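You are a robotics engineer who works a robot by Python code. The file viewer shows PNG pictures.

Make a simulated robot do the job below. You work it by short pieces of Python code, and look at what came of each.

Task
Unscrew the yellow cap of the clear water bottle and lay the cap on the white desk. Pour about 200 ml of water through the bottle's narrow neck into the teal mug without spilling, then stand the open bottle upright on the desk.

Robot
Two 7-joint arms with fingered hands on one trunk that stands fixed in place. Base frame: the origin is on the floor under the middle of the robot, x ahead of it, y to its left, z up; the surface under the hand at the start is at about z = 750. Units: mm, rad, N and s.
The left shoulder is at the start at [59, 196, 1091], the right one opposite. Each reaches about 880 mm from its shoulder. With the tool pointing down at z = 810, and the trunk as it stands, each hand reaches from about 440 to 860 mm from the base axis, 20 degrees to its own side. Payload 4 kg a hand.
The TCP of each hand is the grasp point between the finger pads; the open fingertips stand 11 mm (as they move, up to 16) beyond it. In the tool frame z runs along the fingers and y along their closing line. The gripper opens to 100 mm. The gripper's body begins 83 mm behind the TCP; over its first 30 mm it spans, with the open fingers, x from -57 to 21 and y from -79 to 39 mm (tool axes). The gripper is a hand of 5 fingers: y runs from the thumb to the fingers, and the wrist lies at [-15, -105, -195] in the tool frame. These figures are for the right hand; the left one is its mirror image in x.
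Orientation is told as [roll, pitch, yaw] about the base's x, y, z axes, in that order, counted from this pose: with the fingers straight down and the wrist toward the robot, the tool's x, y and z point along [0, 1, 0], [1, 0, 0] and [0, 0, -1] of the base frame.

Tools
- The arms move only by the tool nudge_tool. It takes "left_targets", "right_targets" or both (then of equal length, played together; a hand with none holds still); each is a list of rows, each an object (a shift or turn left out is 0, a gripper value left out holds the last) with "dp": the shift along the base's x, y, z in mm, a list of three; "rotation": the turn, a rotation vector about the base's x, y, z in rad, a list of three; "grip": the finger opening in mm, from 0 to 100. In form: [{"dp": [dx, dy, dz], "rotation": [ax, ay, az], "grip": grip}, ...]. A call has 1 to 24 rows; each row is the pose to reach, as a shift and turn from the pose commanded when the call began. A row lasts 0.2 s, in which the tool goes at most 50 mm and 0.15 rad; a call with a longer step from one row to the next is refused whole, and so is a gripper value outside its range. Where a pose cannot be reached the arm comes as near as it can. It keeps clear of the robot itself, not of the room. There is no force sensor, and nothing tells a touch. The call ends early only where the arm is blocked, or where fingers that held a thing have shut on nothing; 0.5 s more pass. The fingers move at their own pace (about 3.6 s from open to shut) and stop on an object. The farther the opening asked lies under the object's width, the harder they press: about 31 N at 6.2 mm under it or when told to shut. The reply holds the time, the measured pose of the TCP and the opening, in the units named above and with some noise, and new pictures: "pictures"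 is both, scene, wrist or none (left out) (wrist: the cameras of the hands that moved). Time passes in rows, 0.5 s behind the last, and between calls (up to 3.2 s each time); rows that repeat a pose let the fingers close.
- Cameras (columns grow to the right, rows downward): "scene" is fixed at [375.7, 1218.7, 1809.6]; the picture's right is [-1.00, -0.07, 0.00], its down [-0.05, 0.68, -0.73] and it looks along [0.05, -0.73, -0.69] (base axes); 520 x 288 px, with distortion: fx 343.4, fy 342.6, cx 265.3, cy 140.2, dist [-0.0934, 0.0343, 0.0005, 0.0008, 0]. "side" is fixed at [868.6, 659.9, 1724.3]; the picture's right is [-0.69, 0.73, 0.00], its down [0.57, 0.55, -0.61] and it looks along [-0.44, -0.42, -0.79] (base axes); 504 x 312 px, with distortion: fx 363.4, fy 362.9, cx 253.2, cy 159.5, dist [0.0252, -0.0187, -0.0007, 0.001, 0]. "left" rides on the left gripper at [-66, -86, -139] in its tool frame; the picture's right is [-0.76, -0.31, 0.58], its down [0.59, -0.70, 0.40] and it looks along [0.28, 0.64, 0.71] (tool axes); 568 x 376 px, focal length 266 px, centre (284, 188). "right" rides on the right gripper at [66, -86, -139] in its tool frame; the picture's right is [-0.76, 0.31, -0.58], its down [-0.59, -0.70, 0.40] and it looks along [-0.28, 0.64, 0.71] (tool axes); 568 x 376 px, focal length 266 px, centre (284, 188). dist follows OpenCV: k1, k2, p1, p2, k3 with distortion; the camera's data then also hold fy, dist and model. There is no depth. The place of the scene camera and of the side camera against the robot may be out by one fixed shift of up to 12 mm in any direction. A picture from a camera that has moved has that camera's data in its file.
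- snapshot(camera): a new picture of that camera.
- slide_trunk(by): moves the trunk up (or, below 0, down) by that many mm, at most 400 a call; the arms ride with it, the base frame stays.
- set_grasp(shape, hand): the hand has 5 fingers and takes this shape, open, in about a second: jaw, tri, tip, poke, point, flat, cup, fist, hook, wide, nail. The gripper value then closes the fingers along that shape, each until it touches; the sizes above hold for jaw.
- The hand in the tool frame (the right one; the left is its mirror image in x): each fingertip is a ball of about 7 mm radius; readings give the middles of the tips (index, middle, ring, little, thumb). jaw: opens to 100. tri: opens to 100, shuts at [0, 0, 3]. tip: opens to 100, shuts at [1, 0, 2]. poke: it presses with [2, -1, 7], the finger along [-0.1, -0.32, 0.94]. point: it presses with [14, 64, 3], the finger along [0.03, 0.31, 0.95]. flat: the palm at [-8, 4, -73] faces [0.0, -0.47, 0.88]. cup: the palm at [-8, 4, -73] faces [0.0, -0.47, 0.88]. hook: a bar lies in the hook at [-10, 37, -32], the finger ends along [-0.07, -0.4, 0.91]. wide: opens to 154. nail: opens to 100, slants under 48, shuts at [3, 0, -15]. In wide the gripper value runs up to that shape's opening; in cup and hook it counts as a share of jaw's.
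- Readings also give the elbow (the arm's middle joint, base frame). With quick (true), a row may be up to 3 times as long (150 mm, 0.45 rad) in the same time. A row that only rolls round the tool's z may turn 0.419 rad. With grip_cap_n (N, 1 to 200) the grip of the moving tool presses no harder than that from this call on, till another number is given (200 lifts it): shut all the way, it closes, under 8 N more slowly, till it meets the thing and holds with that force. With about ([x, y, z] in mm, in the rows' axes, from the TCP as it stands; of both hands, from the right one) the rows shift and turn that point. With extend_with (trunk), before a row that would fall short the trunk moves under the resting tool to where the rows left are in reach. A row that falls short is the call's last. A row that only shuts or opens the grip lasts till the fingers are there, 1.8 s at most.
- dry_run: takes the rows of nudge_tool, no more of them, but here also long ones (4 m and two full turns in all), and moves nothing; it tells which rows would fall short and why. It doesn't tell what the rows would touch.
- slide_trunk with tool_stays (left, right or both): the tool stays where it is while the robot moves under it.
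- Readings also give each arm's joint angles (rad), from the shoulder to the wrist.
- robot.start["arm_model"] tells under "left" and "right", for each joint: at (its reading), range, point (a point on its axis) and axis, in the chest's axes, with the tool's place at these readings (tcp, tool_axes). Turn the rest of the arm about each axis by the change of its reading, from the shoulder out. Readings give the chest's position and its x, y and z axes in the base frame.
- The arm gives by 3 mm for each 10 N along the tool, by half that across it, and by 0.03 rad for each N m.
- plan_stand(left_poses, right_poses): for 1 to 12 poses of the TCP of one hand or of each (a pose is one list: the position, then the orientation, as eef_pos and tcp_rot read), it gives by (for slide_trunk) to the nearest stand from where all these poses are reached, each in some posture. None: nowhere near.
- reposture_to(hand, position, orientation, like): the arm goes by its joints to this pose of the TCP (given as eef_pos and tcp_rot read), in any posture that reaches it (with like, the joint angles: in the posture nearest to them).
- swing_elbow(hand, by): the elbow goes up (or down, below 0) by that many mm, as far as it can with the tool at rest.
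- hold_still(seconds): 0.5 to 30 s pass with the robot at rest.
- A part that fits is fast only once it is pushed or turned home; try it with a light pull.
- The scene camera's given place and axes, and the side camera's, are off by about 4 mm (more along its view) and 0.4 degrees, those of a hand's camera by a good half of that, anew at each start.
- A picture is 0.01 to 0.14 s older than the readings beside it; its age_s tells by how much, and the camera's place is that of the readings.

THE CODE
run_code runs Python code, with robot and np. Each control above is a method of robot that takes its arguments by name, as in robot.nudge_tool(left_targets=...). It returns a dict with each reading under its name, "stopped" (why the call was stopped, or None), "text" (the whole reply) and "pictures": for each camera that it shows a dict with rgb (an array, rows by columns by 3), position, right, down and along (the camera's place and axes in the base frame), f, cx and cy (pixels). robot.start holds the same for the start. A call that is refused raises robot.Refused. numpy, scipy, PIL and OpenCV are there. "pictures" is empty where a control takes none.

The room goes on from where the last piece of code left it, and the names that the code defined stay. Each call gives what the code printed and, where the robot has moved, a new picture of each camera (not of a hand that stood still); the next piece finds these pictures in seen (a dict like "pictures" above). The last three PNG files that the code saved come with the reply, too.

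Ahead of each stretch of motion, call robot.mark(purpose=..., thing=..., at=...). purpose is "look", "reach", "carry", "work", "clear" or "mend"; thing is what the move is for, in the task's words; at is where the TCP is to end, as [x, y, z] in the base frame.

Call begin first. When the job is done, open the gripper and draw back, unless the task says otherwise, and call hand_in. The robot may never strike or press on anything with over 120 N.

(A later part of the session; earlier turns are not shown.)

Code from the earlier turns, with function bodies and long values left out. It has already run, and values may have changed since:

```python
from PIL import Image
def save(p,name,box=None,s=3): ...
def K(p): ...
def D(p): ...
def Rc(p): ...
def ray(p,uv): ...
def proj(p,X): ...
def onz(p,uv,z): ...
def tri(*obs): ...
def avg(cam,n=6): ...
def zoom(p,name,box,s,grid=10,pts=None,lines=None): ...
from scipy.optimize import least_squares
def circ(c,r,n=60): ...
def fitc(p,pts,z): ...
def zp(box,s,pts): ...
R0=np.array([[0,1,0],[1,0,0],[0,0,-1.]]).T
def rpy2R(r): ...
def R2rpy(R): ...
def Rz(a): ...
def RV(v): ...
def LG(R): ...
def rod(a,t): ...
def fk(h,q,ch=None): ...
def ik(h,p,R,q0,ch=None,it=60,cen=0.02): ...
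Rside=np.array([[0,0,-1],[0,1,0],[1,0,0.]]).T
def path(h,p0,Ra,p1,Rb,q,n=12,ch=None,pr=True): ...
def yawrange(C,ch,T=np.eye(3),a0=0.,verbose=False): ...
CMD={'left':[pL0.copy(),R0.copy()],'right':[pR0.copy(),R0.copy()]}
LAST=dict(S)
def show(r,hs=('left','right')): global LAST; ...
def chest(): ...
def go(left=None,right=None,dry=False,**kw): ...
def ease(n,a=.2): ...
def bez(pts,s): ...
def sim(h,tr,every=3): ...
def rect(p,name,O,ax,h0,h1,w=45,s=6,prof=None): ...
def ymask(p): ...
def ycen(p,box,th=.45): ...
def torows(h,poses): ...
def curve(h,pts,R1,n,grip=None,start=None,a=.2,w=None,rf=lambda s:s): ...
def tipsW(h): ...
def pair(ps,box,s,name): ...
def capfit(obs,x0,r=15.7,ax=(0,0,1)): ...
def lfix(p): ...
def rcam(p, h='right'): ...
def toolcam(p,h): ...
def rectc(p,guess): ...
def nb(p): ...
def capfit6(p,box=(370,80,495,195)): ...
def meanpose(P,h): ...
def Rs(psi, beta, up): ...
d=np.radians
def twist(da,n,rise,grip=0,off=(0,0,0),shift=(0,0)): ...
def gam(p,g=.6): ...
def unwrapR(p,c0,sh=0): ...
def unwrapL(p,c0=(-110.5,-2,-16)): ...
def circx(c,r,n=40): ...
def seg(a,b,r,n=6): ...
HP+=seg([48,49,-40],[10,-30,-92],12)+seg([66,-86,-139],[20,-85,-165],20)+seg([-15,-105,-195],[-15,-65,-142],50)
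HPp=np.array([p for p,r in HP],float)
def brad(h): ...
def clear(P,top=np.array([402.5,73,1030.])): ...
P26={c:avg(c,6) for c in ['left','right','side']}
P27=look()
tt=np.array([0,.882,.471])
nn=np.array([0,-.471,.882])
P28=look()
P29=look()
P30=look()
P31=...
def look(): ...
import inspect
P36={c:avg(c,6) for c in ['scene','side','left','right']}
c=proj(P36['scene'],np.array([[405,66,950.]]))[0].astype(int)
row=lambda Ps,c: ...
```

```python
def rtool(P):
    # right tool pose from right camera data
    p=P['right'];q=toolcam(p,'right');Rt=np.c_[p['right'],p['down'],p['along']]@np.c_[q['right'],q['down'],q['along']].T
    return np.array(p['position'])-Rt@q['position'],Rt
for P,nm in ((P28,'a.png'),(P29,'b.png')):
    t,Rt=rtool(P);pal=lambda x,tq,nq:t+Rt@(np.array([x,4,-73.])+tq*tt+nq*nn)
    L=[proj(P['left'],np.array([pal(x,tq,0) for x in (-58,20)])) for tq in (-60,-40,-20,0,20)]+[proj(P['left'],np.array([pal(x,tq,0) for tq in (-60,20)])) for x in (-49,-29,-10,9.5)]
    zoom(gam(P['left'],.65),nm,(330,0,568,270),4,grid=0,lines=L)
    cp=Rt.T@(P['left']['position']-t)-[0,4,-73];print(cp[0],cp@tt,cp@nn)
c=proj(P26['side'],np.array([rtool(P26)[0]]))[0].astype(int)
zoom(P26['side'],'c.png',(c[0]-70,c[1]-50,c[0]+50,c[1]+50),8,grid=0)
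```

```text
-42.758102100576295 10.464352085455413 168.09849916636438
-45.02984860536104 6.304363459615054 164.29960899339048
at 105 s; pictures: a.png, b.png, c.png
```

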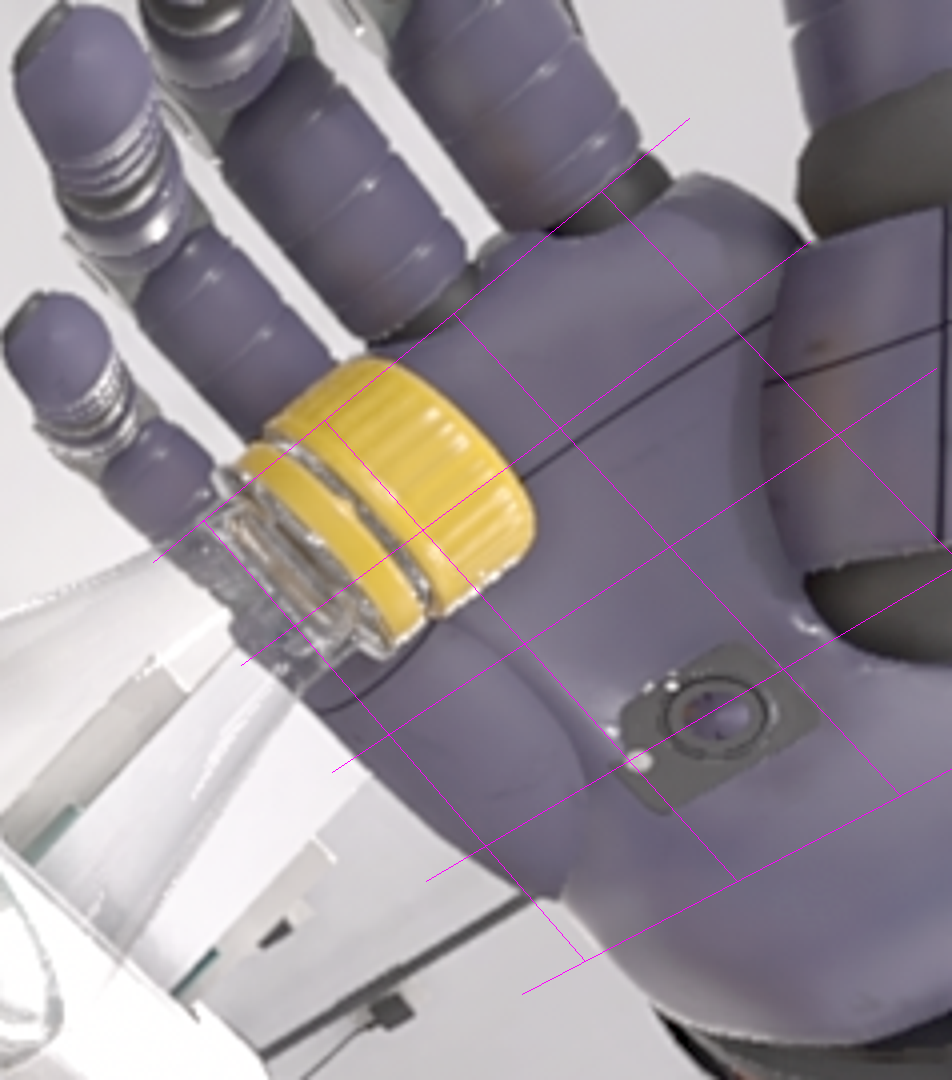

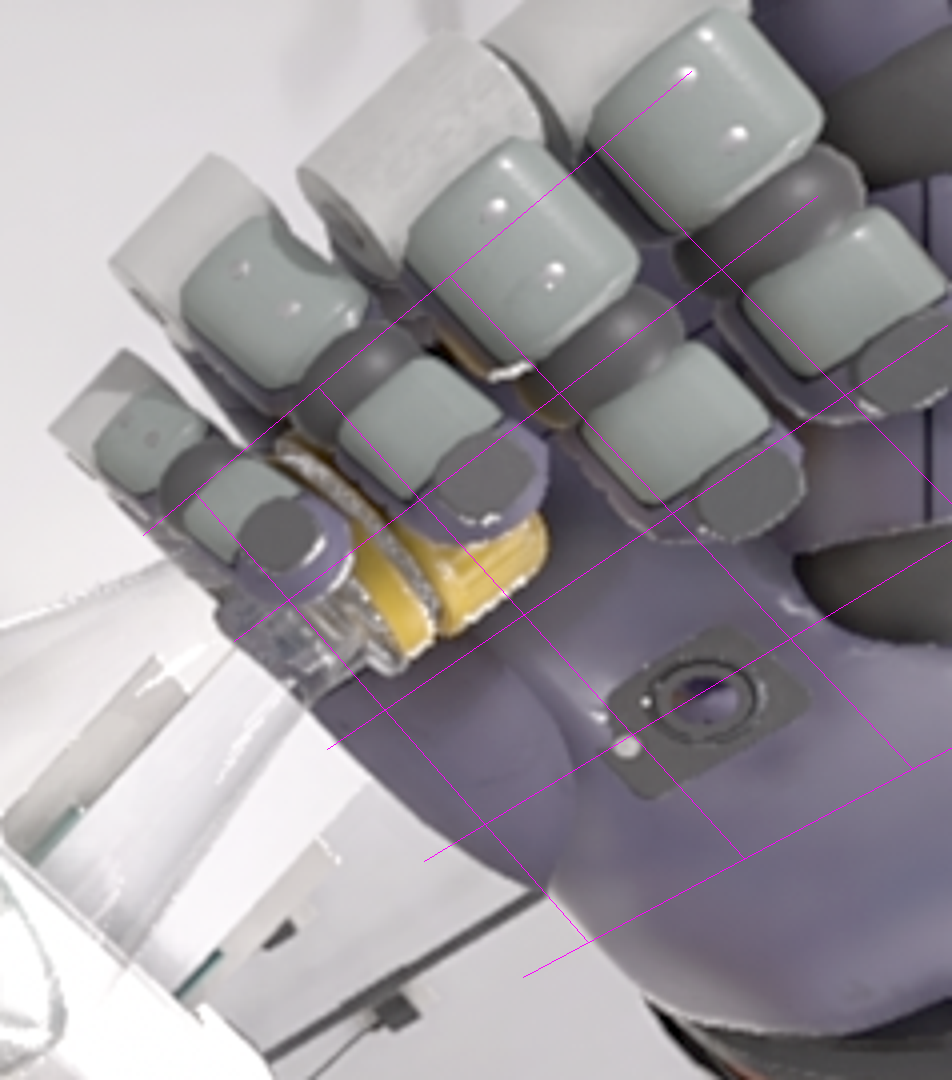

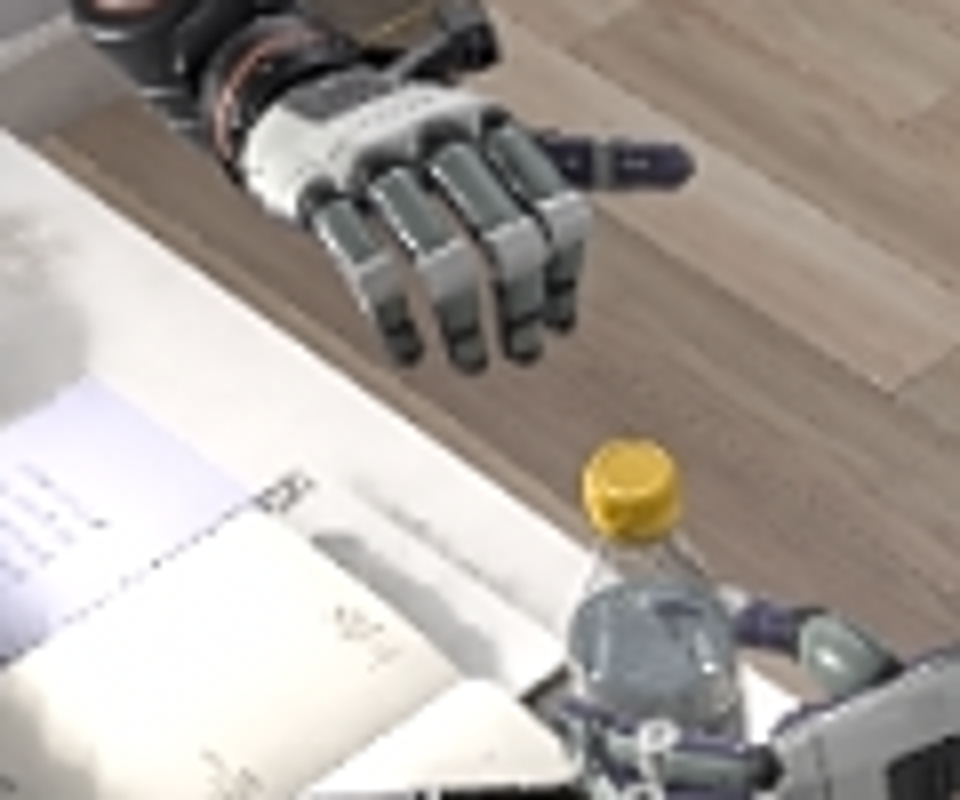

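```python
p0,Ra=CMD['right'];p1=p0-45*Ra[:,2]
robot.mark(purpose='clear',thing='yellow cap',at=p1.tolist())
r=go(right=curve('right',[p1],Ra,5));show(r,['left'])
P37={c:avg(c,8) for c in ['scene','side','left','right']}
print(LAST['left_fingertips'],LAST['right_fingertips'])
Image.fromarray(np.hstack([gam(P37['left'],.8)['rgb'],gam(P37['right'],.8)['rgb']])).resize((1704,564),Image.BICUBIC).save('a.png')
```

```text
t 107.0 stopped None chest [18.9, -0.6, 1204.0] [0.9983, 0.0002, -0.0577]
  right [445.2, 48.4, 1039.1] [1.218, 0.005, 1.055] grip 1.8 q [1.772, 0.494, -2.135, 1.456, 0.155, 1.007, 2.541] elbow [352.3, -337.6, 1230.9]
    err [ 0.68  0.15 -1.95] [-0.05  0.03  0.11]
t 107.0 stopped None chest [18.9, -0.6, 1204.0] [0.9983, 0.0002, -0.0577]
  left [403.6, 61.6, 917.7] [-1.52, -0.01, 0.271] grip 39.6 q [-0.337, 0.241, -0.063, 2.176, 1.351, -0.511, 0.417] elbow [-64.4, 277.7, 885.1]
    err [ 1.4  0.4 -0.1] [-0.08  0.28 -0.  ]
[[-5.4, 31.6, 4.0], [11.1, 29.5, 4.5], [28.1, 29.9, 1.1], [42.1, 30.4, -12.3], [-0.7, -31.9, 3.3]] [[7.8, 10.8, 2.6], [-10.9, 4.6, 4.8], [-26.9, 3.4, 0.8], [-43.1, 6.2, -12.2], [-0.5, -5.5, 1.9]]
at 107 s; pictures: scene, right, side, a.png
```

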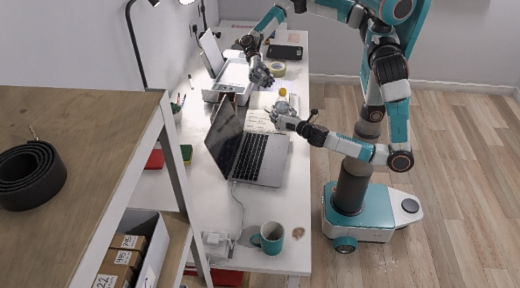

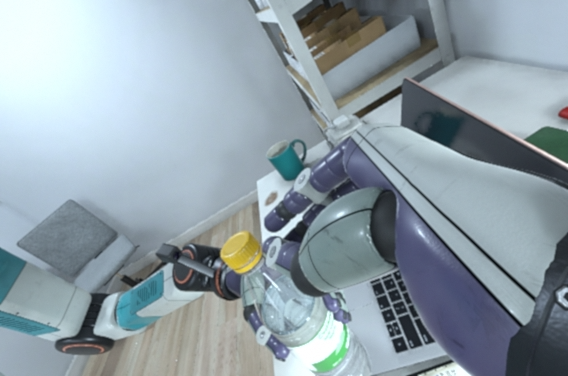

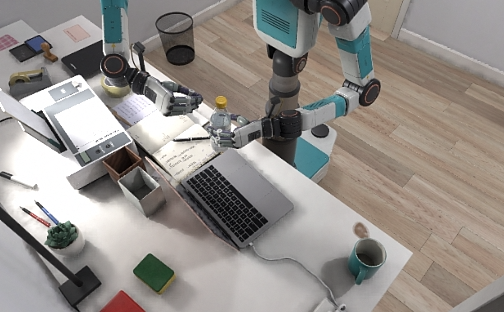

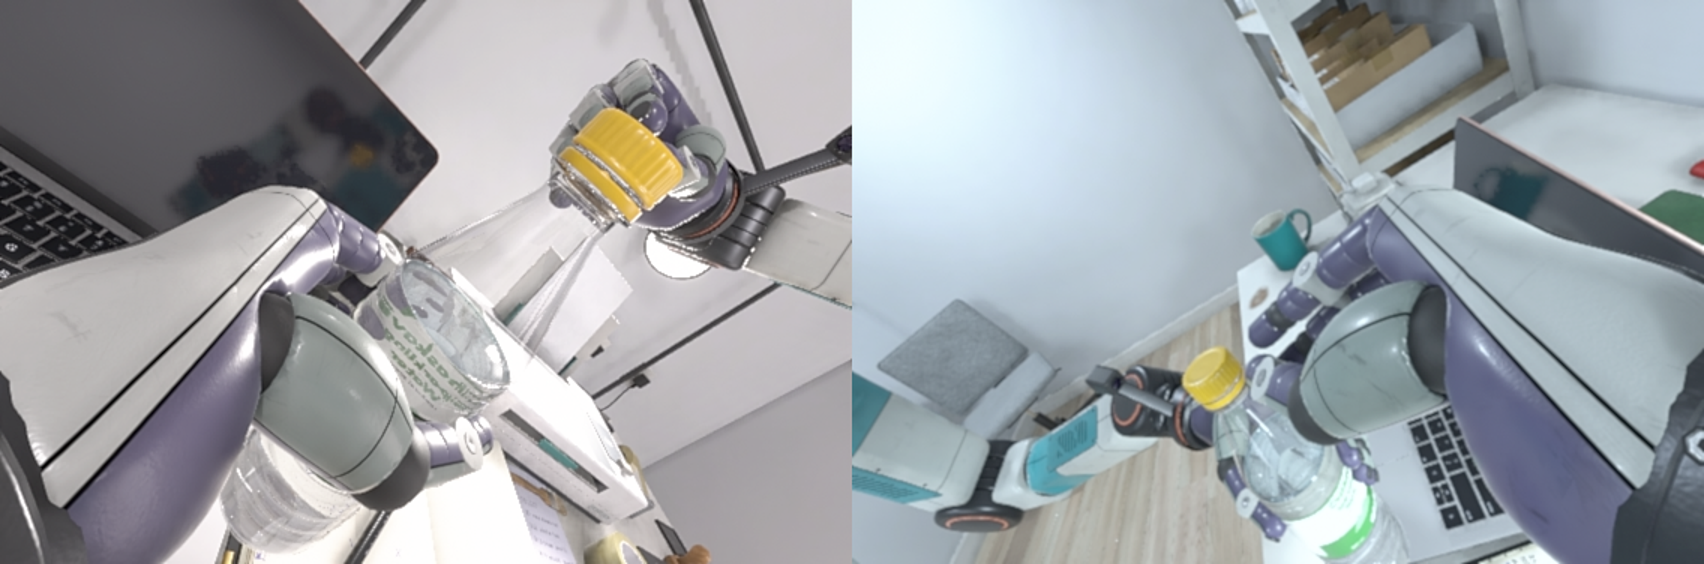

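```python
pl=meanpose(P37,'left');pr=meanpose(P37,'right')
x,s=capfit([(pl,(360,60,470,160)),(pr,(210,222,275,285))],[395,78,1030]);print(x,s)
def bot(top,ax,hs=(0,60,100,131,187,215.5)):
    ax=np.array(ax,float);ax/=np.linalg.norm(ax);c=np.cross([0,0,1],ax);T=RV(c/max(1e-9,np.linalg.norm(c))*np.arccos(ax[2]))
    return [np.array(top)+circ([0,0,h-215.5],float(brad(np.array([h]))[0]))@T.T for h in hs]
def sil(p,top,ax):
    ax=np.array(ax,float);ax/=np.linalg.norm(ax);out=[]
    for sg in (-1,1):
        L=[]
        for h in np.arange(0,216,5.):
            c=np.array(top)+ax*(h-215.5);v=p['position']-c;v-=ax*(v@ax);D_=np.linalg.norm(v);v/=D_;rr=float(brad(np.array([h]))[0]);a=np.arccos(rr/D_)
            L.append(c+rr*(np.cos(a)*v+sg*np.sin(a)*np.cross(ax,v)))
        out.append(np.array(L))
    return out
top=x[:3];tl=np.array(LAST['left_eef_pos']);Rl=rpy2R(LAST['left_tcp_rot']);print('cap in left tool',Rl.T@(top-tl))
g=tl+Rl@[0,-1.5,-10];ax=(top-g)/np.linalg.norm(top-g);print(g,ax)
def over(P,top,ax,boxes):
    for (c,box,s),nm in zip(boxes,'abc'):
        p=meanpose(P,c) if c in('left','right') else P[c]
        zoom(gam(p,1.3),nm+'.png',box,s,grid=0,lines=[proj(p,L) for L in bot(top,ax,(0,131,215.5))+sil(p,top,ax)])
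over(P37,top,ax,[('left',(120,50,480,376),3),('right',(200,215,390,376),6),('side',(190,85,255,165),12)])
```

```text
[ 399.14   84.15 1027.19   -0.02] 0.8013923880950286
cap in left tool [-108.16    2.83  -28.45]
[399.48  70.82 918.19] [-0.    0.12  0.99]
at 107 s; pictures: a.png, b.png, c.png
```

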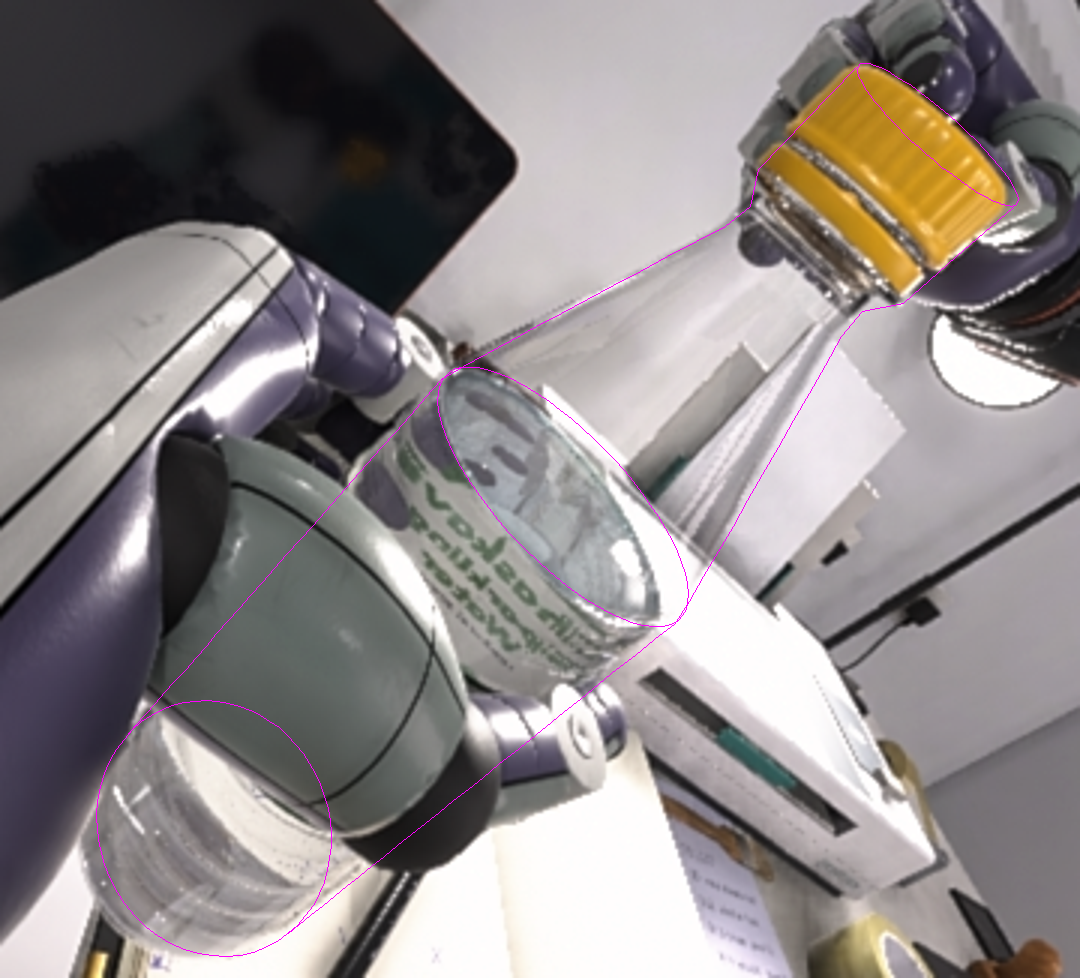

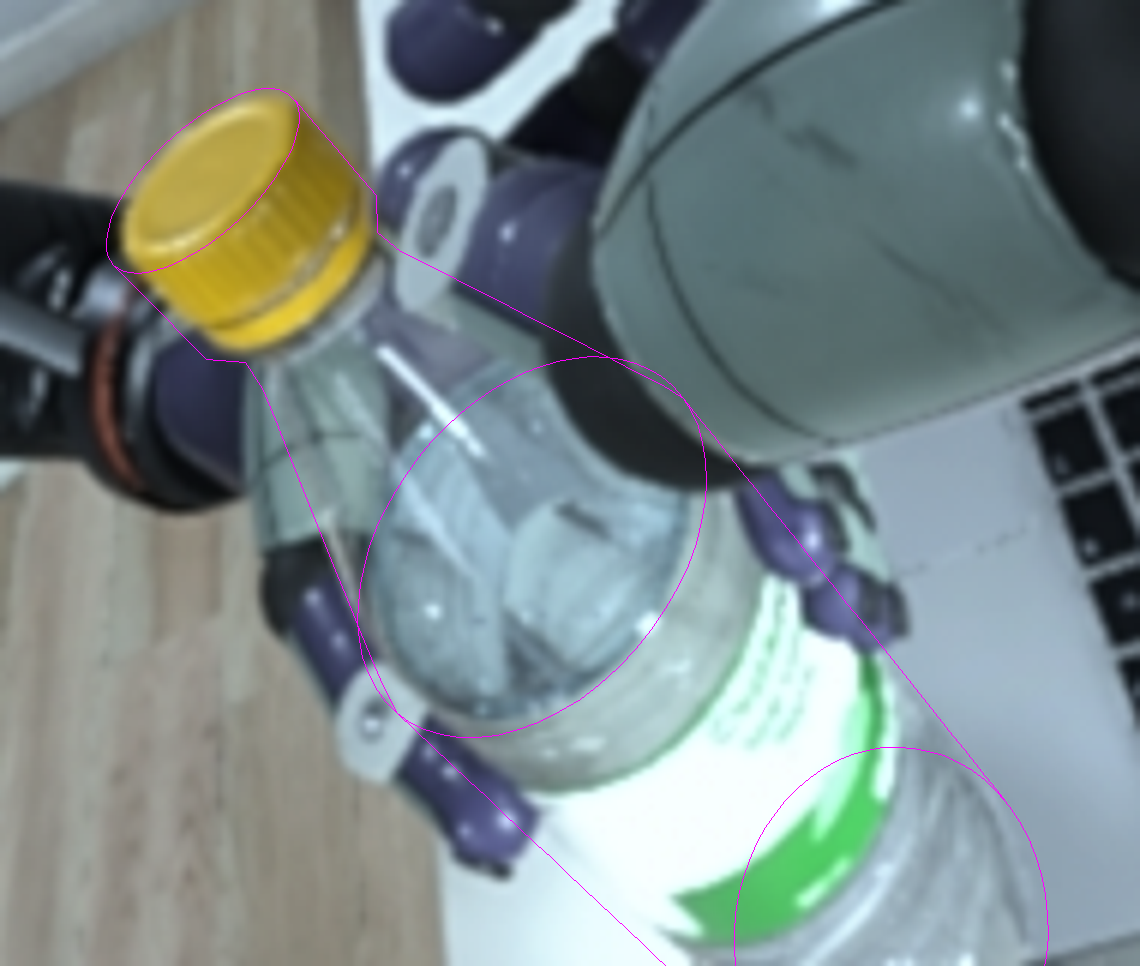

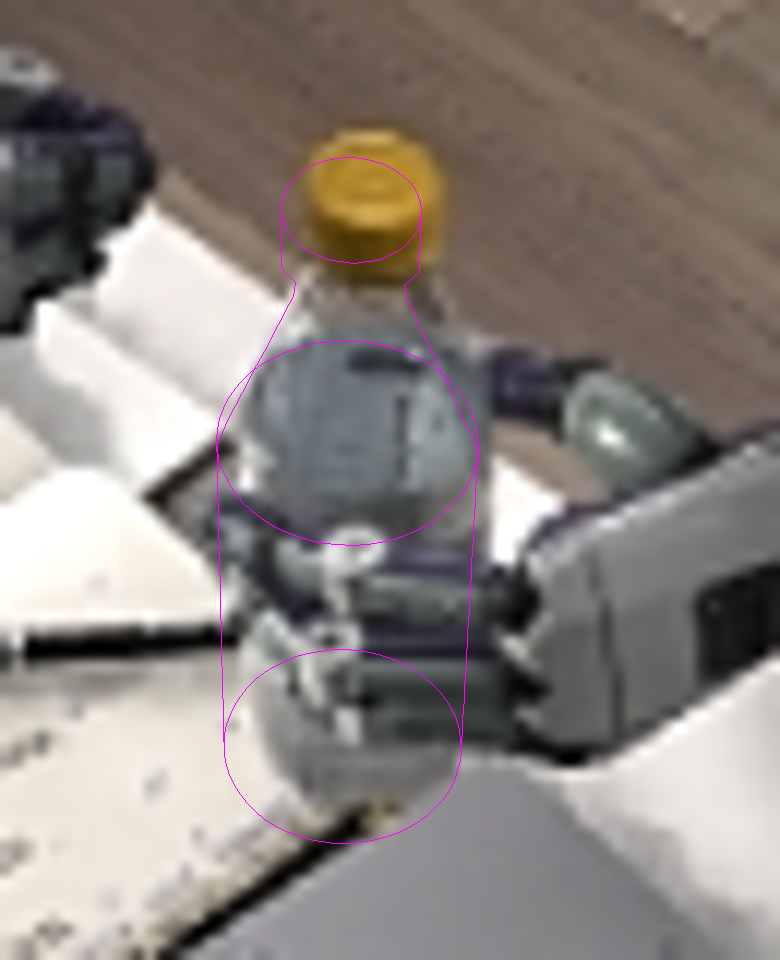

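```python
e1=np.array([(535,795),(570,792),(620,778),(680,742),(730,675),(760,610),(767,578)])/6+[199.5,214.5]
e2=np.array([(690,943),(740,945),(790,928),(845,880),(880,815),(895,745),(880,670)])/6+[199.5,214.5]
for it in range(2):
    def f(x):
        ax=np.array([x[0],x[1],1]);ax/=np.linalg.norm(ax);res=[]
        for E,h in ((e1,x[2]),(e2,x[3])):
            c=top+ax*(h-215.5)
            for uv in E:
                o,dv=ray(pr,uv);X=o+dv*((c-o)@ax)/(dv@ax);res.append(np.linalg.norm(X-c)-x[4])
        return res+[(x[4]-31.8)*2]
    o=least_squares(f,[0,.12,110,60,31.8]);ax=np.r_[o.x[:2],1];ax/=np.linalg.norm(ax);print(o.x,np.std(o.fun),np.degrees(ax[:2]))
    x,s=capfit([(pl,(360,60,470,160)),(pr,(210,222,275,285))],[395,78,1030],ax=ax);print(x,s);top=x[:3]
print('axis at TCP level, tool',Rl.T@(top+ax*(-110)-tl),'axis in tool',Rl.T@ax,'bottom',top-215.5*ax)
# desk overview with candidate spots
sdp=P37['side'];off=np.array([4.5,2.5,0])
zoom(sdp,'a.png',(180,90,340,240),7,grid=0,lines=[proj(sdp,circ([303,y,750],32)) for y in (100,170,240)])
scp=P37['scene'];zoom(scp,'b.png',(230,80,340,200),8,grid=0,lines=[proj(scp,circ([303,y,750],32)) for y in (100,170,240)])
```

```text
[  0.03   0.06 104.54  48.82  31.79] 0.3914338707507828 [1.49 3.55]
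[ 399.37   84.83 1027.16   -0.02] 0.6139615517558967
[  0.03   0.07 104.36  49.04  31.8 ] 0.3412481382432052 [1.57 3.87]
[ 399.39   84.89 1027.16   -0.02] 0.6083175758687108
axis at TCP level, tool [  1.09  -2.71 -17.19] axis in tool [-0.99  0.05 -0.11] bottom [393.49  70.35 812.24]
at 107 s; pictures: a.png, b.png
```

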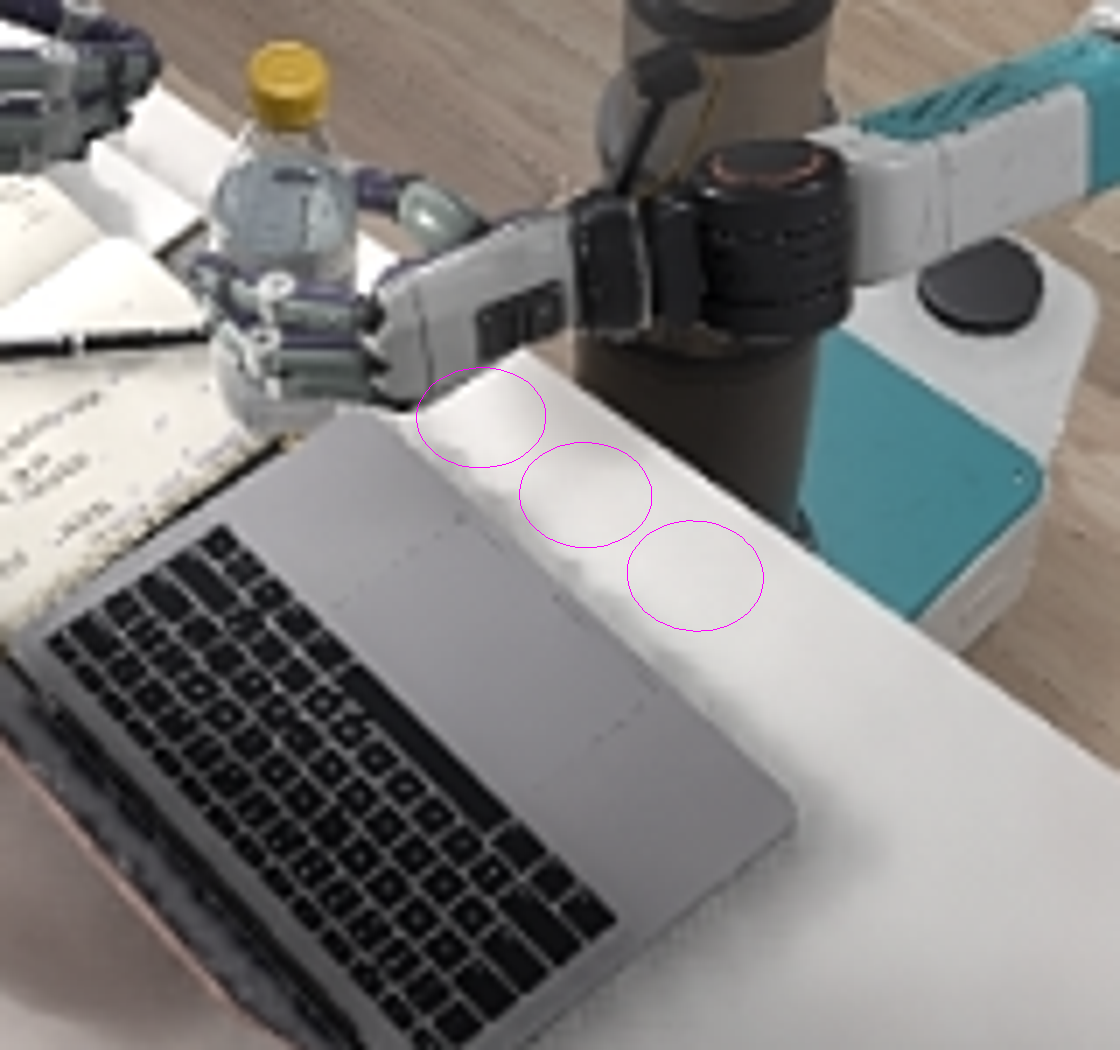

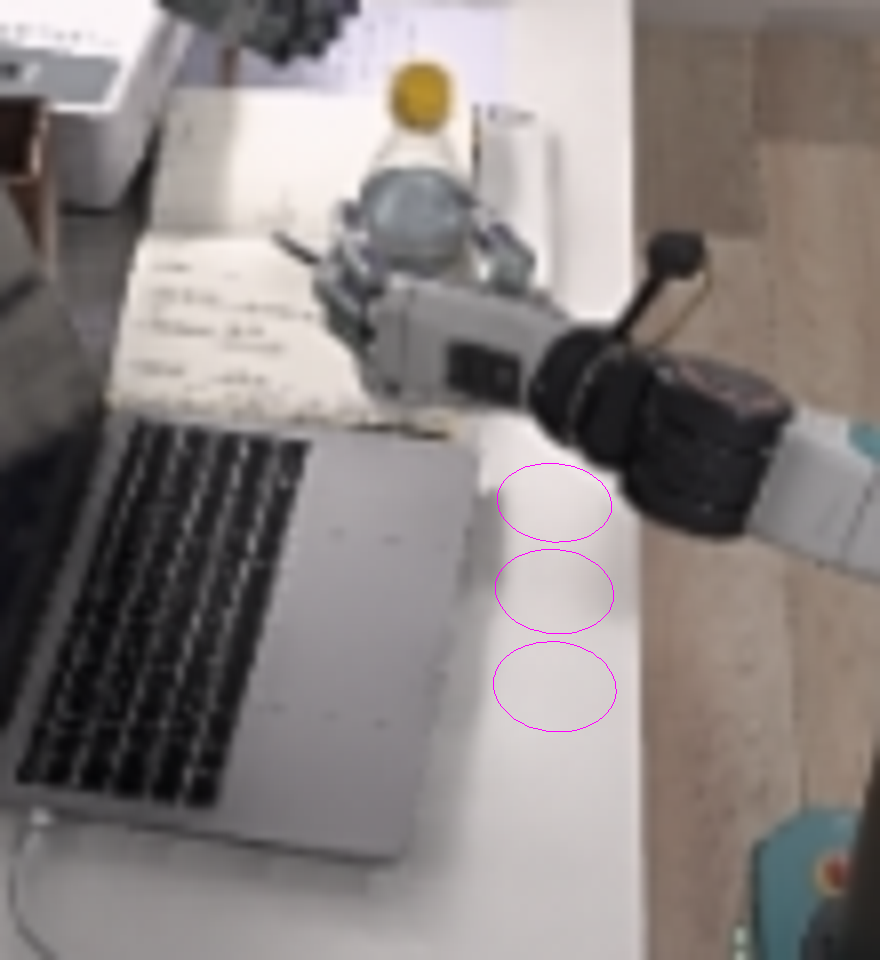

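```python
Rpr=lambda a,b=d(45):Rz(a)@RV([0,-b,0])@R0
nest=np.array([-19.5,16.9,-60.1])
ch=chest();qR=np.array(LAST['right_joint angles']);qL=np.array(LAST['left_joint angles'])
for yb in (130,190,250):
    ct=np.array([306.,yb,965.5]);print('== y',yb)
    for hd in (-75,-60,-45):
        R1=Rz(d(hd))@Rside;print('L',hd,end=' ');path('left',*CMD['left'],ct-[0,0,110]+R1@[0,2,14.5],R1,qL,ch=ch)
    q=qR;pp,RR=CMD['right']
    for a in (100,80,60,80,100,120,140):
        R1=Rpr(d(a));p1=ct-R1@nest;print('R',a,end=' ');q=path('right',pp,RR,p1,R1,q,ch=ch);pp,RR=p1,R1
print(Rside)
```

```text
== y 130
L -75 [-0.61  0.15  0.15  2.07  1.96 -0.74 -0.23] 0.0 0.0 elbow [-148.  251.  919.] wrist [160. 278. 840.] [203. 244. 841.]
L -60 [-0.7  -0.02  0.14  2.12  1.97 -0.57 -0.38] 0.0 0.0 elbow [-175.  192.  933.] wrist [126. 235. 840.] [177. 213. 841.]
L -45 [-0.76 -0.25  0.12  2.15  2.06 -0.47 -0.62] 0.0 0.0 elbow [-184.  114.  953.] wrist [105. 185. 840.] [160. 177. 841.]
R 100 [ 1.11  0.57 -1.73  2.03 -0.4   0.2   1.35] 0.0 0.0 elbow [ 301. -358. 1048.] wrist [333. -50. 974.] [324.   4. 967.]
R 80 [ 0.96  0.59 -1.69  2.19 -0.42 -0.27  1.27] 0.0 0.0 elbow [ 273. -364. 1013.] wrist [270. -48. 974.] [279.   5. 967.]
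R 60 [ 0.69  0.52 -1.56  2.27 -0.5  -0.68  1.15] 0.0 0.0 elbow [ 223. -342.  951.] wrist [211. -25. 974.] [238.  22. 967.]
R 80 [ 0.9   0.6  -1.63  2.19 -0.25 -0.25  1.08] 0.0 0.0 elbow [ 262. -365. 1002.] wrist [270. -48. 974.] [279.   5. 967.]
R 100 [ 1.16  0.57 -1.79  2.03 -0.16  0.19  1.13] 0.0 0.0 elbow [ 308. -356. 1059.] wrist [333. -50. 974.] [324.   4. 967.]
R 120 [ 1.26  0.46 -1.82  1.82 -0.27  0.63  1.26] 0.0 0.0 elbow [ 334. -324. 1080.] wrist [393. -30. 974.] [366.  18. 967.]
R 140 [ 1.24  0.32 -1.74  1.58 -0.4   1.08  1.34] 0.0 0.0 elbow [ 346. -278. 1071.] wrist [442.  10. 974.] [401.  45. 967.]
== y 190
L -75 [-0.59  0.18  0.31  2.    2.03 -0.88 -0.2 ] 0.0 0.0 elbow [-141.  266.  917.] wrist [160. 338. 840.] [203. 304. 841.]
L -60 [-0.67  0.02  0.3   2.08  2.02 -0.68 -0.29] 0.0 0.0 elbow [-168.  210.  928.] wrist [126. 295. 840.] [177. 273. 841.]
L -45 [-0.72 -0.18  0.28  2.14  2.06 -0.52 -0.47] 0.0 0.0 elbow [-179.  144.  941.] wrist [105. 245. 840.] [160. 237. 841.]
R 100 [ 1.13  0.39 -1.75  1.93 -0.4   0.12  1.38] 0.0 0.0 elbow [ 324. -301. 1041.] wrist [333.  10. 974.] [324.  64. 967.]
R 80 [ 0.99  0.4  -1.71  2.08 -0.39 -0.35  1.28] 0.0 0.0 elbow [ 299. -304. 1005.] wrist [270.  12. 974.] [279.  65. 967.]
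R 60 [ 0.72  0.33 -1.59  2.15 -0.48 -0.76  1.14] 0.0 0.0 elbow [ 245. -280.  940.] wrist [211.  35. 974.] [238.  82. 967.]
R 80 [ 0.91  0.41 -1.64  2.08 -0.22 -0.33  1.07] 0.0 0.0 elbow [ 284. -306.  988.] wrist [270.  12. 974.] [279.  65. 967.]
R 100 [ 1.16  0.39 -1.79  1.93 -0.09  0.11  1.09] 0.0 0.0 elbow [ 330. -299. 1050.] wrist [333.  10. 974.] [324.  64. 967.]
R 120 [ 1.28  0.29 -1.85  1.71 -0.18  0.57  1.22] 0.0 0.0 elbow [ 353. -267. 1081.] wrist [393.  30. 974.] [366.  78. 967.]
R 140 [ 1.26  0.15 -1.77  1.45 -0.34  1.05  1.32] 0.0 0.0 elbow [ 357. -220. 1074.] wrist [442.  70. 974.] [401. 105. 967.]
== y 250
L -75 [-0.55  0.22  0.45  1.91  2.09 -1.01 -0.17] 0.0 0.0 elbow [-128.  283.  915.] wrist [160. 398. 840.] [203. 364. 841.]
L -60 [-0.62  0.06  0.45  2.01  2.06 -0.8  -0.23] 0.0 0.0 elbow [-156.  231.  921.] wrist [126. 355. 840.] [177. 333. 841.]
L -45 [-0.67 -0.11  0.43  2.09  2.06 -0.6  -0.34] 0.0 0.0 elbow [-169.  171.  929.] wrist [105. 305. 840.] [160. 297. 841.]
R 100 [ 1.14  0.22 -1.76  1.8  -0.39  0.08  1.41] 0.0 0.0 elbow [ 337. -242. 1038.] wrist [333.  70. 974.] [324. 124. 967.]
R 80 [ 1.01  0.22 -1.72  1.95 -0.36 -0.4   1.3 ] 0.0 0.0 elbow [ 313. -242. 1000.] wrist [270.  72. 974.] [279. 125. 967.]
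R 60 [ 0.74  0.15 -1.6   2.   -0.47 -0.79  1.14] 0.0 0.0 elbow [ 255. -218.  936.] wrist [211.  95. 974.] [238. 142. 967.]
R 80 [ 0.92  0.23 -1.64  1.95 -0.2  -0.38  1.06] 0.0 0.0 elbow [ 296. -245.  980.] wrist [270.  72. 974.] [279. 125. 967.]
R 100 [ 1.16  0.21 -1.78  1.8  -0.04  0.07  1.08] 0.0 0.0 elbow [ 341. -240. 1044.] wrist [333.  70. 974.] [324. 124. 967.]
R 120 [ 1.29  0.12 -1.85  1.57 -0.12  0.55  1.21] 0.0 0.0 elbow [ 360. -208. 1080.] wrist [393.  90. 974.] [366. 138. 967.]
R 140 [ 1.26 -0.02 -1.78  1.27 -0.3   1.05  1.32] 0.0 0.0 elbow [ 356. -160. 1073.] wrist [442. 130. 974.] [401. 165. 967.]
[[ 0.  0.  1.]
 [ 0.  1.  0.]
 [-1.  0.  0.]]
at 107 s; pictures: none, as the robot has not moved
```

```python
ax=np.array([np.sin(d(1.0)),np.sin(d(5.2)),1]);ax/=np.linalg.norm(ax)
capL=Rl.T@(top-tl);axL=Rl.T@ax;print(capL,axL)
CT=np.array([308.,190,965.5])
RLs=Rz(d(3))@RV(np.cross(ax,[0,0,1]))@Rl;PLs=CT-RLs@capL;print(PLs,R2rpy(RLs),RLs@axL)
a1=d(72);R1=Rpr(a1);pre=CT+[0,0,45]-R1@nest
rowsR=[(pre,R1),(CT-R1@nest,R1)]+[(CT-Rpr(d(a))@nest,Rpr(d(a))) for a in (100,130,150)]+[(CT+[0,0,40],Rz(d(90))@R0)]+[(CT+[0,0,-6],Rz(d(a))@R0) for a in (120,90,45,0,-45,-90,-120,-150,-180,-210,-240)]
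t=go(left=[(PLs,RLs)]*len(rowsR),right=rowsR,dry=True);print(t[:1500])
```

```text
[-108.1     3.27  -29.09] [-0.99  0.05 -0.13]
[314.82 177.01 854.47] [-1.44 -0.05  0.32] [0. 0. 1.]
right hand would fall short: row 9, 12, 13, 14, 15, 16, 17 (row 9: the arm would meet the robot's body; short by 0.0 mm and 0.541 rad; the last pose is in reach with the trunk moved by -50.0 mm; with extend_with the robot looks for a place from which the rows are in reach)
right hand would fall short: row 9, 12, 13, 14, 15, 16, 17 (row 9: the arm would meet the robot's body; short by 0.0 mm and 0.541 rad; the last pose is in reach with the trunk moved by -50.0 mm; with extend_with the robot looks for a place from which the rows are in reach)
left fingertips at the last pose, as now bent (base frame): [[346.0, 183.0, 861.0], [345.0, 185.0, 845.0], [344.0, 191.0, 828.0], [341.0, 205.0, 816.0], [286.0, 165.0, 854.0]]
right fingertips at the last pose, as now bent (base frame): [[296.0, 196.0, 954.0], [315.0, 199.0, 953.0], [329.0, 207.0, 956.0], [342.0, 216.0, 969.0], [310.0, 185.0, 955.0]]
at 107 s; pictures: scene, side
```

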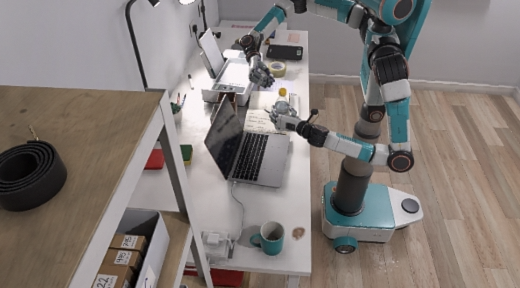

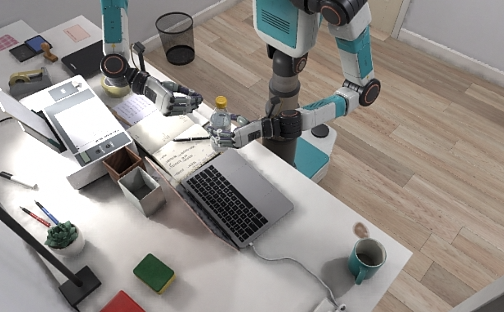

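```python
pL,RL=CMD['left'];pR,RR=CMD['right']
trL=curve('left',[pL+[-55,70,0],PLs+[0,0,62],PLs+[0,0,45],PLs+[0,0,-1.5]],RLs,17,a=.3,rf=lambda s:min(1,s/.85))
trR=curve('right',[pR+[-20,20,25],pre+[30,-40,45],pre],R1,17,grip=65,a=.2)
print(np.degrees(np.linalg.norm(LG(R1@RR.T))))
for A,B in zip(trL,trR):
    ct=A[0]+A[1]@capL;print(ct.round(),(ct-215.5*A[1]@axL).round(),B[0].round(),round(clear(B,ct),1))
t=go(left=trL,right=trR,dry=True)
```

```text
78.32141706063324
[ 396.   85. 1027.] [394.  66. 813.] [ 443.   50. 1043.] 52.2
[ 394.   89. 1027.] [391.  70. 813.] [ 438.   55. 1046.] 51.8
[ 389.   94. 1027.] [386.  77. 813.] [ 429.   65. 1047.] 50.3
[ 382.  102. 1028.] [380.  86. 813.] [ 417.   79. 1044.] 48.1
[ 373.  113. 1028.] [371.  98. 813.] [ 405.   93. 1040.] 46.8
[ 363.  124. 1027.] [362. 111. 812.] [ 394.  107. 1035.] 43.5
[ 354.  136. 1027.] [352. 125. 812.] [ 383.  120. 1029.] 39.5
[ 344.  147. 1026.] [343. 138. 811.] [ 372.  133. 1023.] 35.1
[ 334.  159. 1024.] [333. 152. 809.] [ 361.  147. 1015.] 30.8
[ 325.  170. 1021.] [324. 165. 806.] [ 351.  160. 1008.] 26.9
[ 316.  181. 1014.] [316. 177. 799.] [340. 173. 999.] 24.5
[ 310.  187. 1002.] [310. 186. 787.] [330. 185. 991.] 26.1
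[308. 189. 989.] [308. 189. 773.] [320. 198. 981.] 31.1
[308. 190. 978.] [308. 190. 762.] [311. 210. 971.] 37.1
[308. 190. 970.] [308. 190. 755.] [304. 218. 963.] 39.7
[308. 190. 966.] [308. 190. 750.] [300. 223. 958.] 40.5
[308. 190. 964.] [308. 190. 749.] [299. 225. 956.] 40.3
every row is in reach
at 107 s; pictures: scene, side
```

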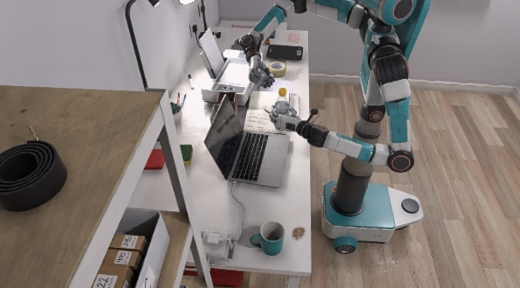

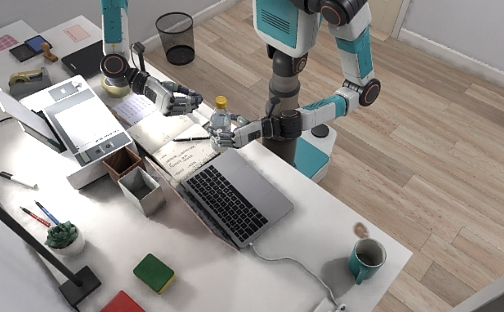

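```python
robot.mark(purpose='reach',thing='yellow cap',at=pre.tolist())
r=robot.set_grasp(shape='hook',hand='right');show(r,['right']);print(r['right_fingertips'])
trR=curve('right',[pR+[-15,25,25],pre+[40,-20,55],pre],R1,17,a=.2)
trR=[(p,R,100 if i<12 else 68) for i,(p,R,g) in enumerate(trR)]
robot.mark(purpose='carry',thing='clear water bottle',at=PLs.tolist())
r=go(left=trL,right=trR)
P38={c:avg(c,8) for c in ['side','left','right']};LAST=robot.snapshot(camera='left') if False else LAST
palc=lambda T:np.c_[np.array(T)[:,0],(np.array(T)-[0,4,-73])@tt,(np.array(T)-[0,4,-73])@nn]
print(palc(LAST['right_fingertips']),LAST['left_fingertips'])
Image.fromarray(np.hstack([gam(P38['left'],.8)['rgb'],gam(P38['right'],.8)['rgb']])).resize((1704,564),Image.BICUBIC).save('a.png')
```

```text
t 108.5 stopped None chest [18.8, -0.6, 1204.0] [0.9983, 0.0002, -0.0577]
  right [444.9, 48.4, 1038.9] [1.22, 0.006, 1.055] grip 40.0 q [1.772, 0.494, -2.135, 1.456, 0.155, 1.007, 2.541] elbow [352.3, -337.6, 1230.9]
    err [ 0.38  0.15 -2.15] [-0.04  0.16  0.11]
[[7.9, 41.9, -9.6], [-9.7, 47.3, -1.9], [-28.8, 43.0, -7.3], [-47.5, 32.9, -22.7], [48.9, 48.1, -39.4]]
t 112.5 stopped None chest [17.9, 0.1, 1204.7] [0.9984, -0.0001, -0.0573]
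  left [315.9, 175.7, 857.6] [-1.433, -0.049, 0.323] grip 39.4 q [-0.637, 0.216, 0.283, 2.1, 1.925, -0.721, -0.204] elbow [-154.2, 275.1, 929.2]
    err [ 1.08 -1.31  4.63] [0.22 0.18 0.14]
  right [298.5, 224.9, 954.3] [-0.004, -0.783, 1.264] grip 27.3 q [1.335, 0.3, -1.967, 2.206, -0.527, -0.745, 1.707] elbow [357.8, -270.2, 1095.5]
    err [-0.39 -0.18 -1.75] [-0.18 -0.11  0.26]
[[  7.7   42.49  43.28]
 [ -9.8   47.63  47.79]
 [-26.8   41.13  45.82]
 [-45.3   28.39  37.66]
 [ 48.8   54.61   9.72]] [[-5.4, 31.6, 4.0], [11.1, 29.9, 3.7], [26.8, 30.3, 0.4], [42.5, 30.2, -12.3], [-0.7, -31.9, 3.3]]
at 112 s; pictures: scene, right, left, side, a.png
```

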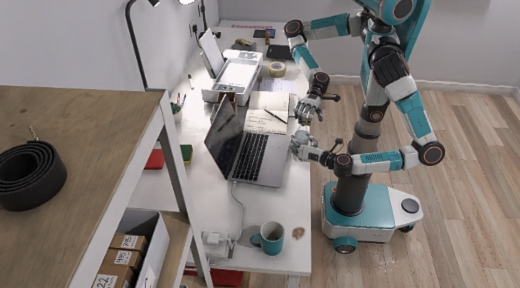

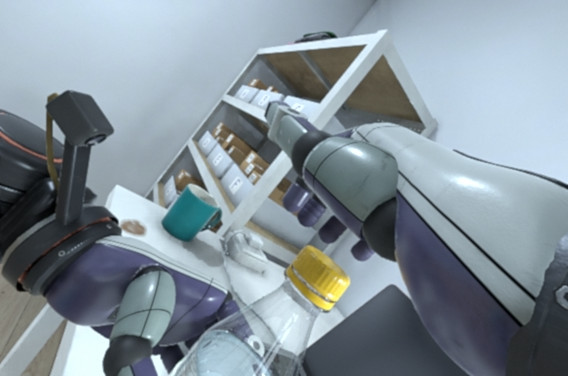

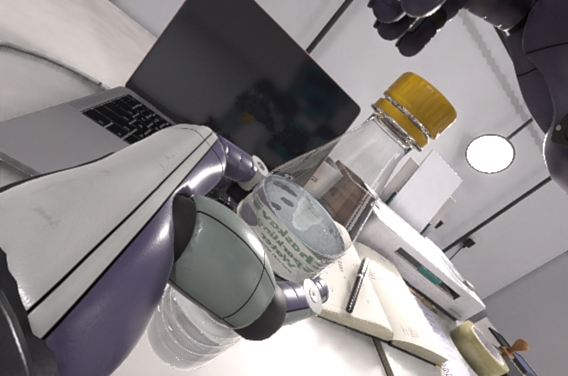

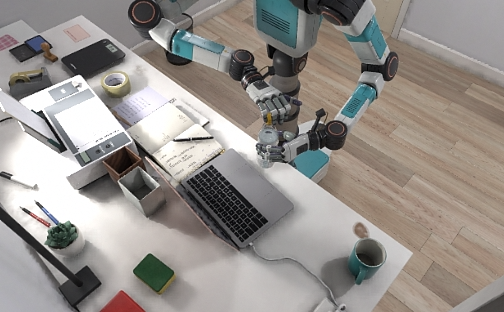

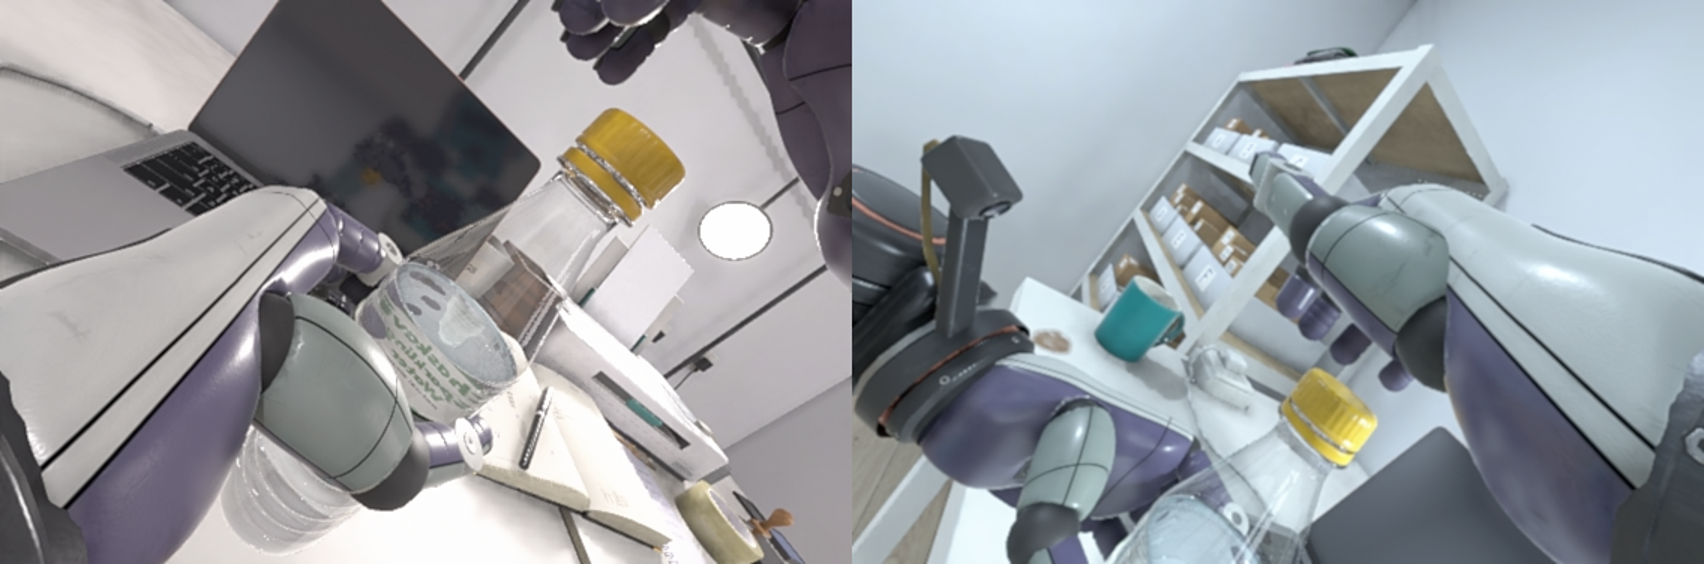

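```python
pl=meanpose(P38,'left');pr=meanpose(P38,'right')
x,s=capfit([(pl,(360,60,470,160)),(pr,(275,235,360,320))],CT);print(x,s)
for ob in ((pl,(360,60,470,160)),(pr,(275,235,360,320))):print(capfit([ob],CT))
top=x[:3]
prof=[(h-215.5,float(brad(np.array([h]))[0])) for h in np.arange(0,216,5.)]
ims=[rect(gam(p,.9),None,top+o,[0,0,1],-225,70,w=60,s=3.5,prof=prof) for p,o in ((pl,0),(pr,0),(P38['side'],np.array([-7,0,0])),(avg('scene',8),0))]
Image.fromarray(np.hstack([np.array(i) for i in ims])).save('a.png')
Image.fromarray(np.vstack([unwrapL(P37['left'],capL),unwrapL(gam(P38['left'],.7),capL)])).save('b.png')
```

```text
[307.33 189.36 968.51  -0.03] 0.5164853321069341
(array([311.14, 186.58, 969.42,  -0.  ]), np.float64(0.5772456365395904))
(array([312.07, 193.2 , 966.96,   0.  ]), np.float64(0.21068015288673408))
dist 142.1 u [-0.56 -0.83  0.  ] cam h -30.8
dist 153.7 u [ 0.62 -0.78  0.  ] cam h 23.5
dist 737.8 u [-0.64  0.77  0.  ] cam h 755.8
dist 1031.6 u [-1.    0.07  0.  ] cam h 841.1
[-107.56    4.16  -29.72]
[-108.7     3.26  -29.15]
at 112 s; pictures: a.png, b.png
```

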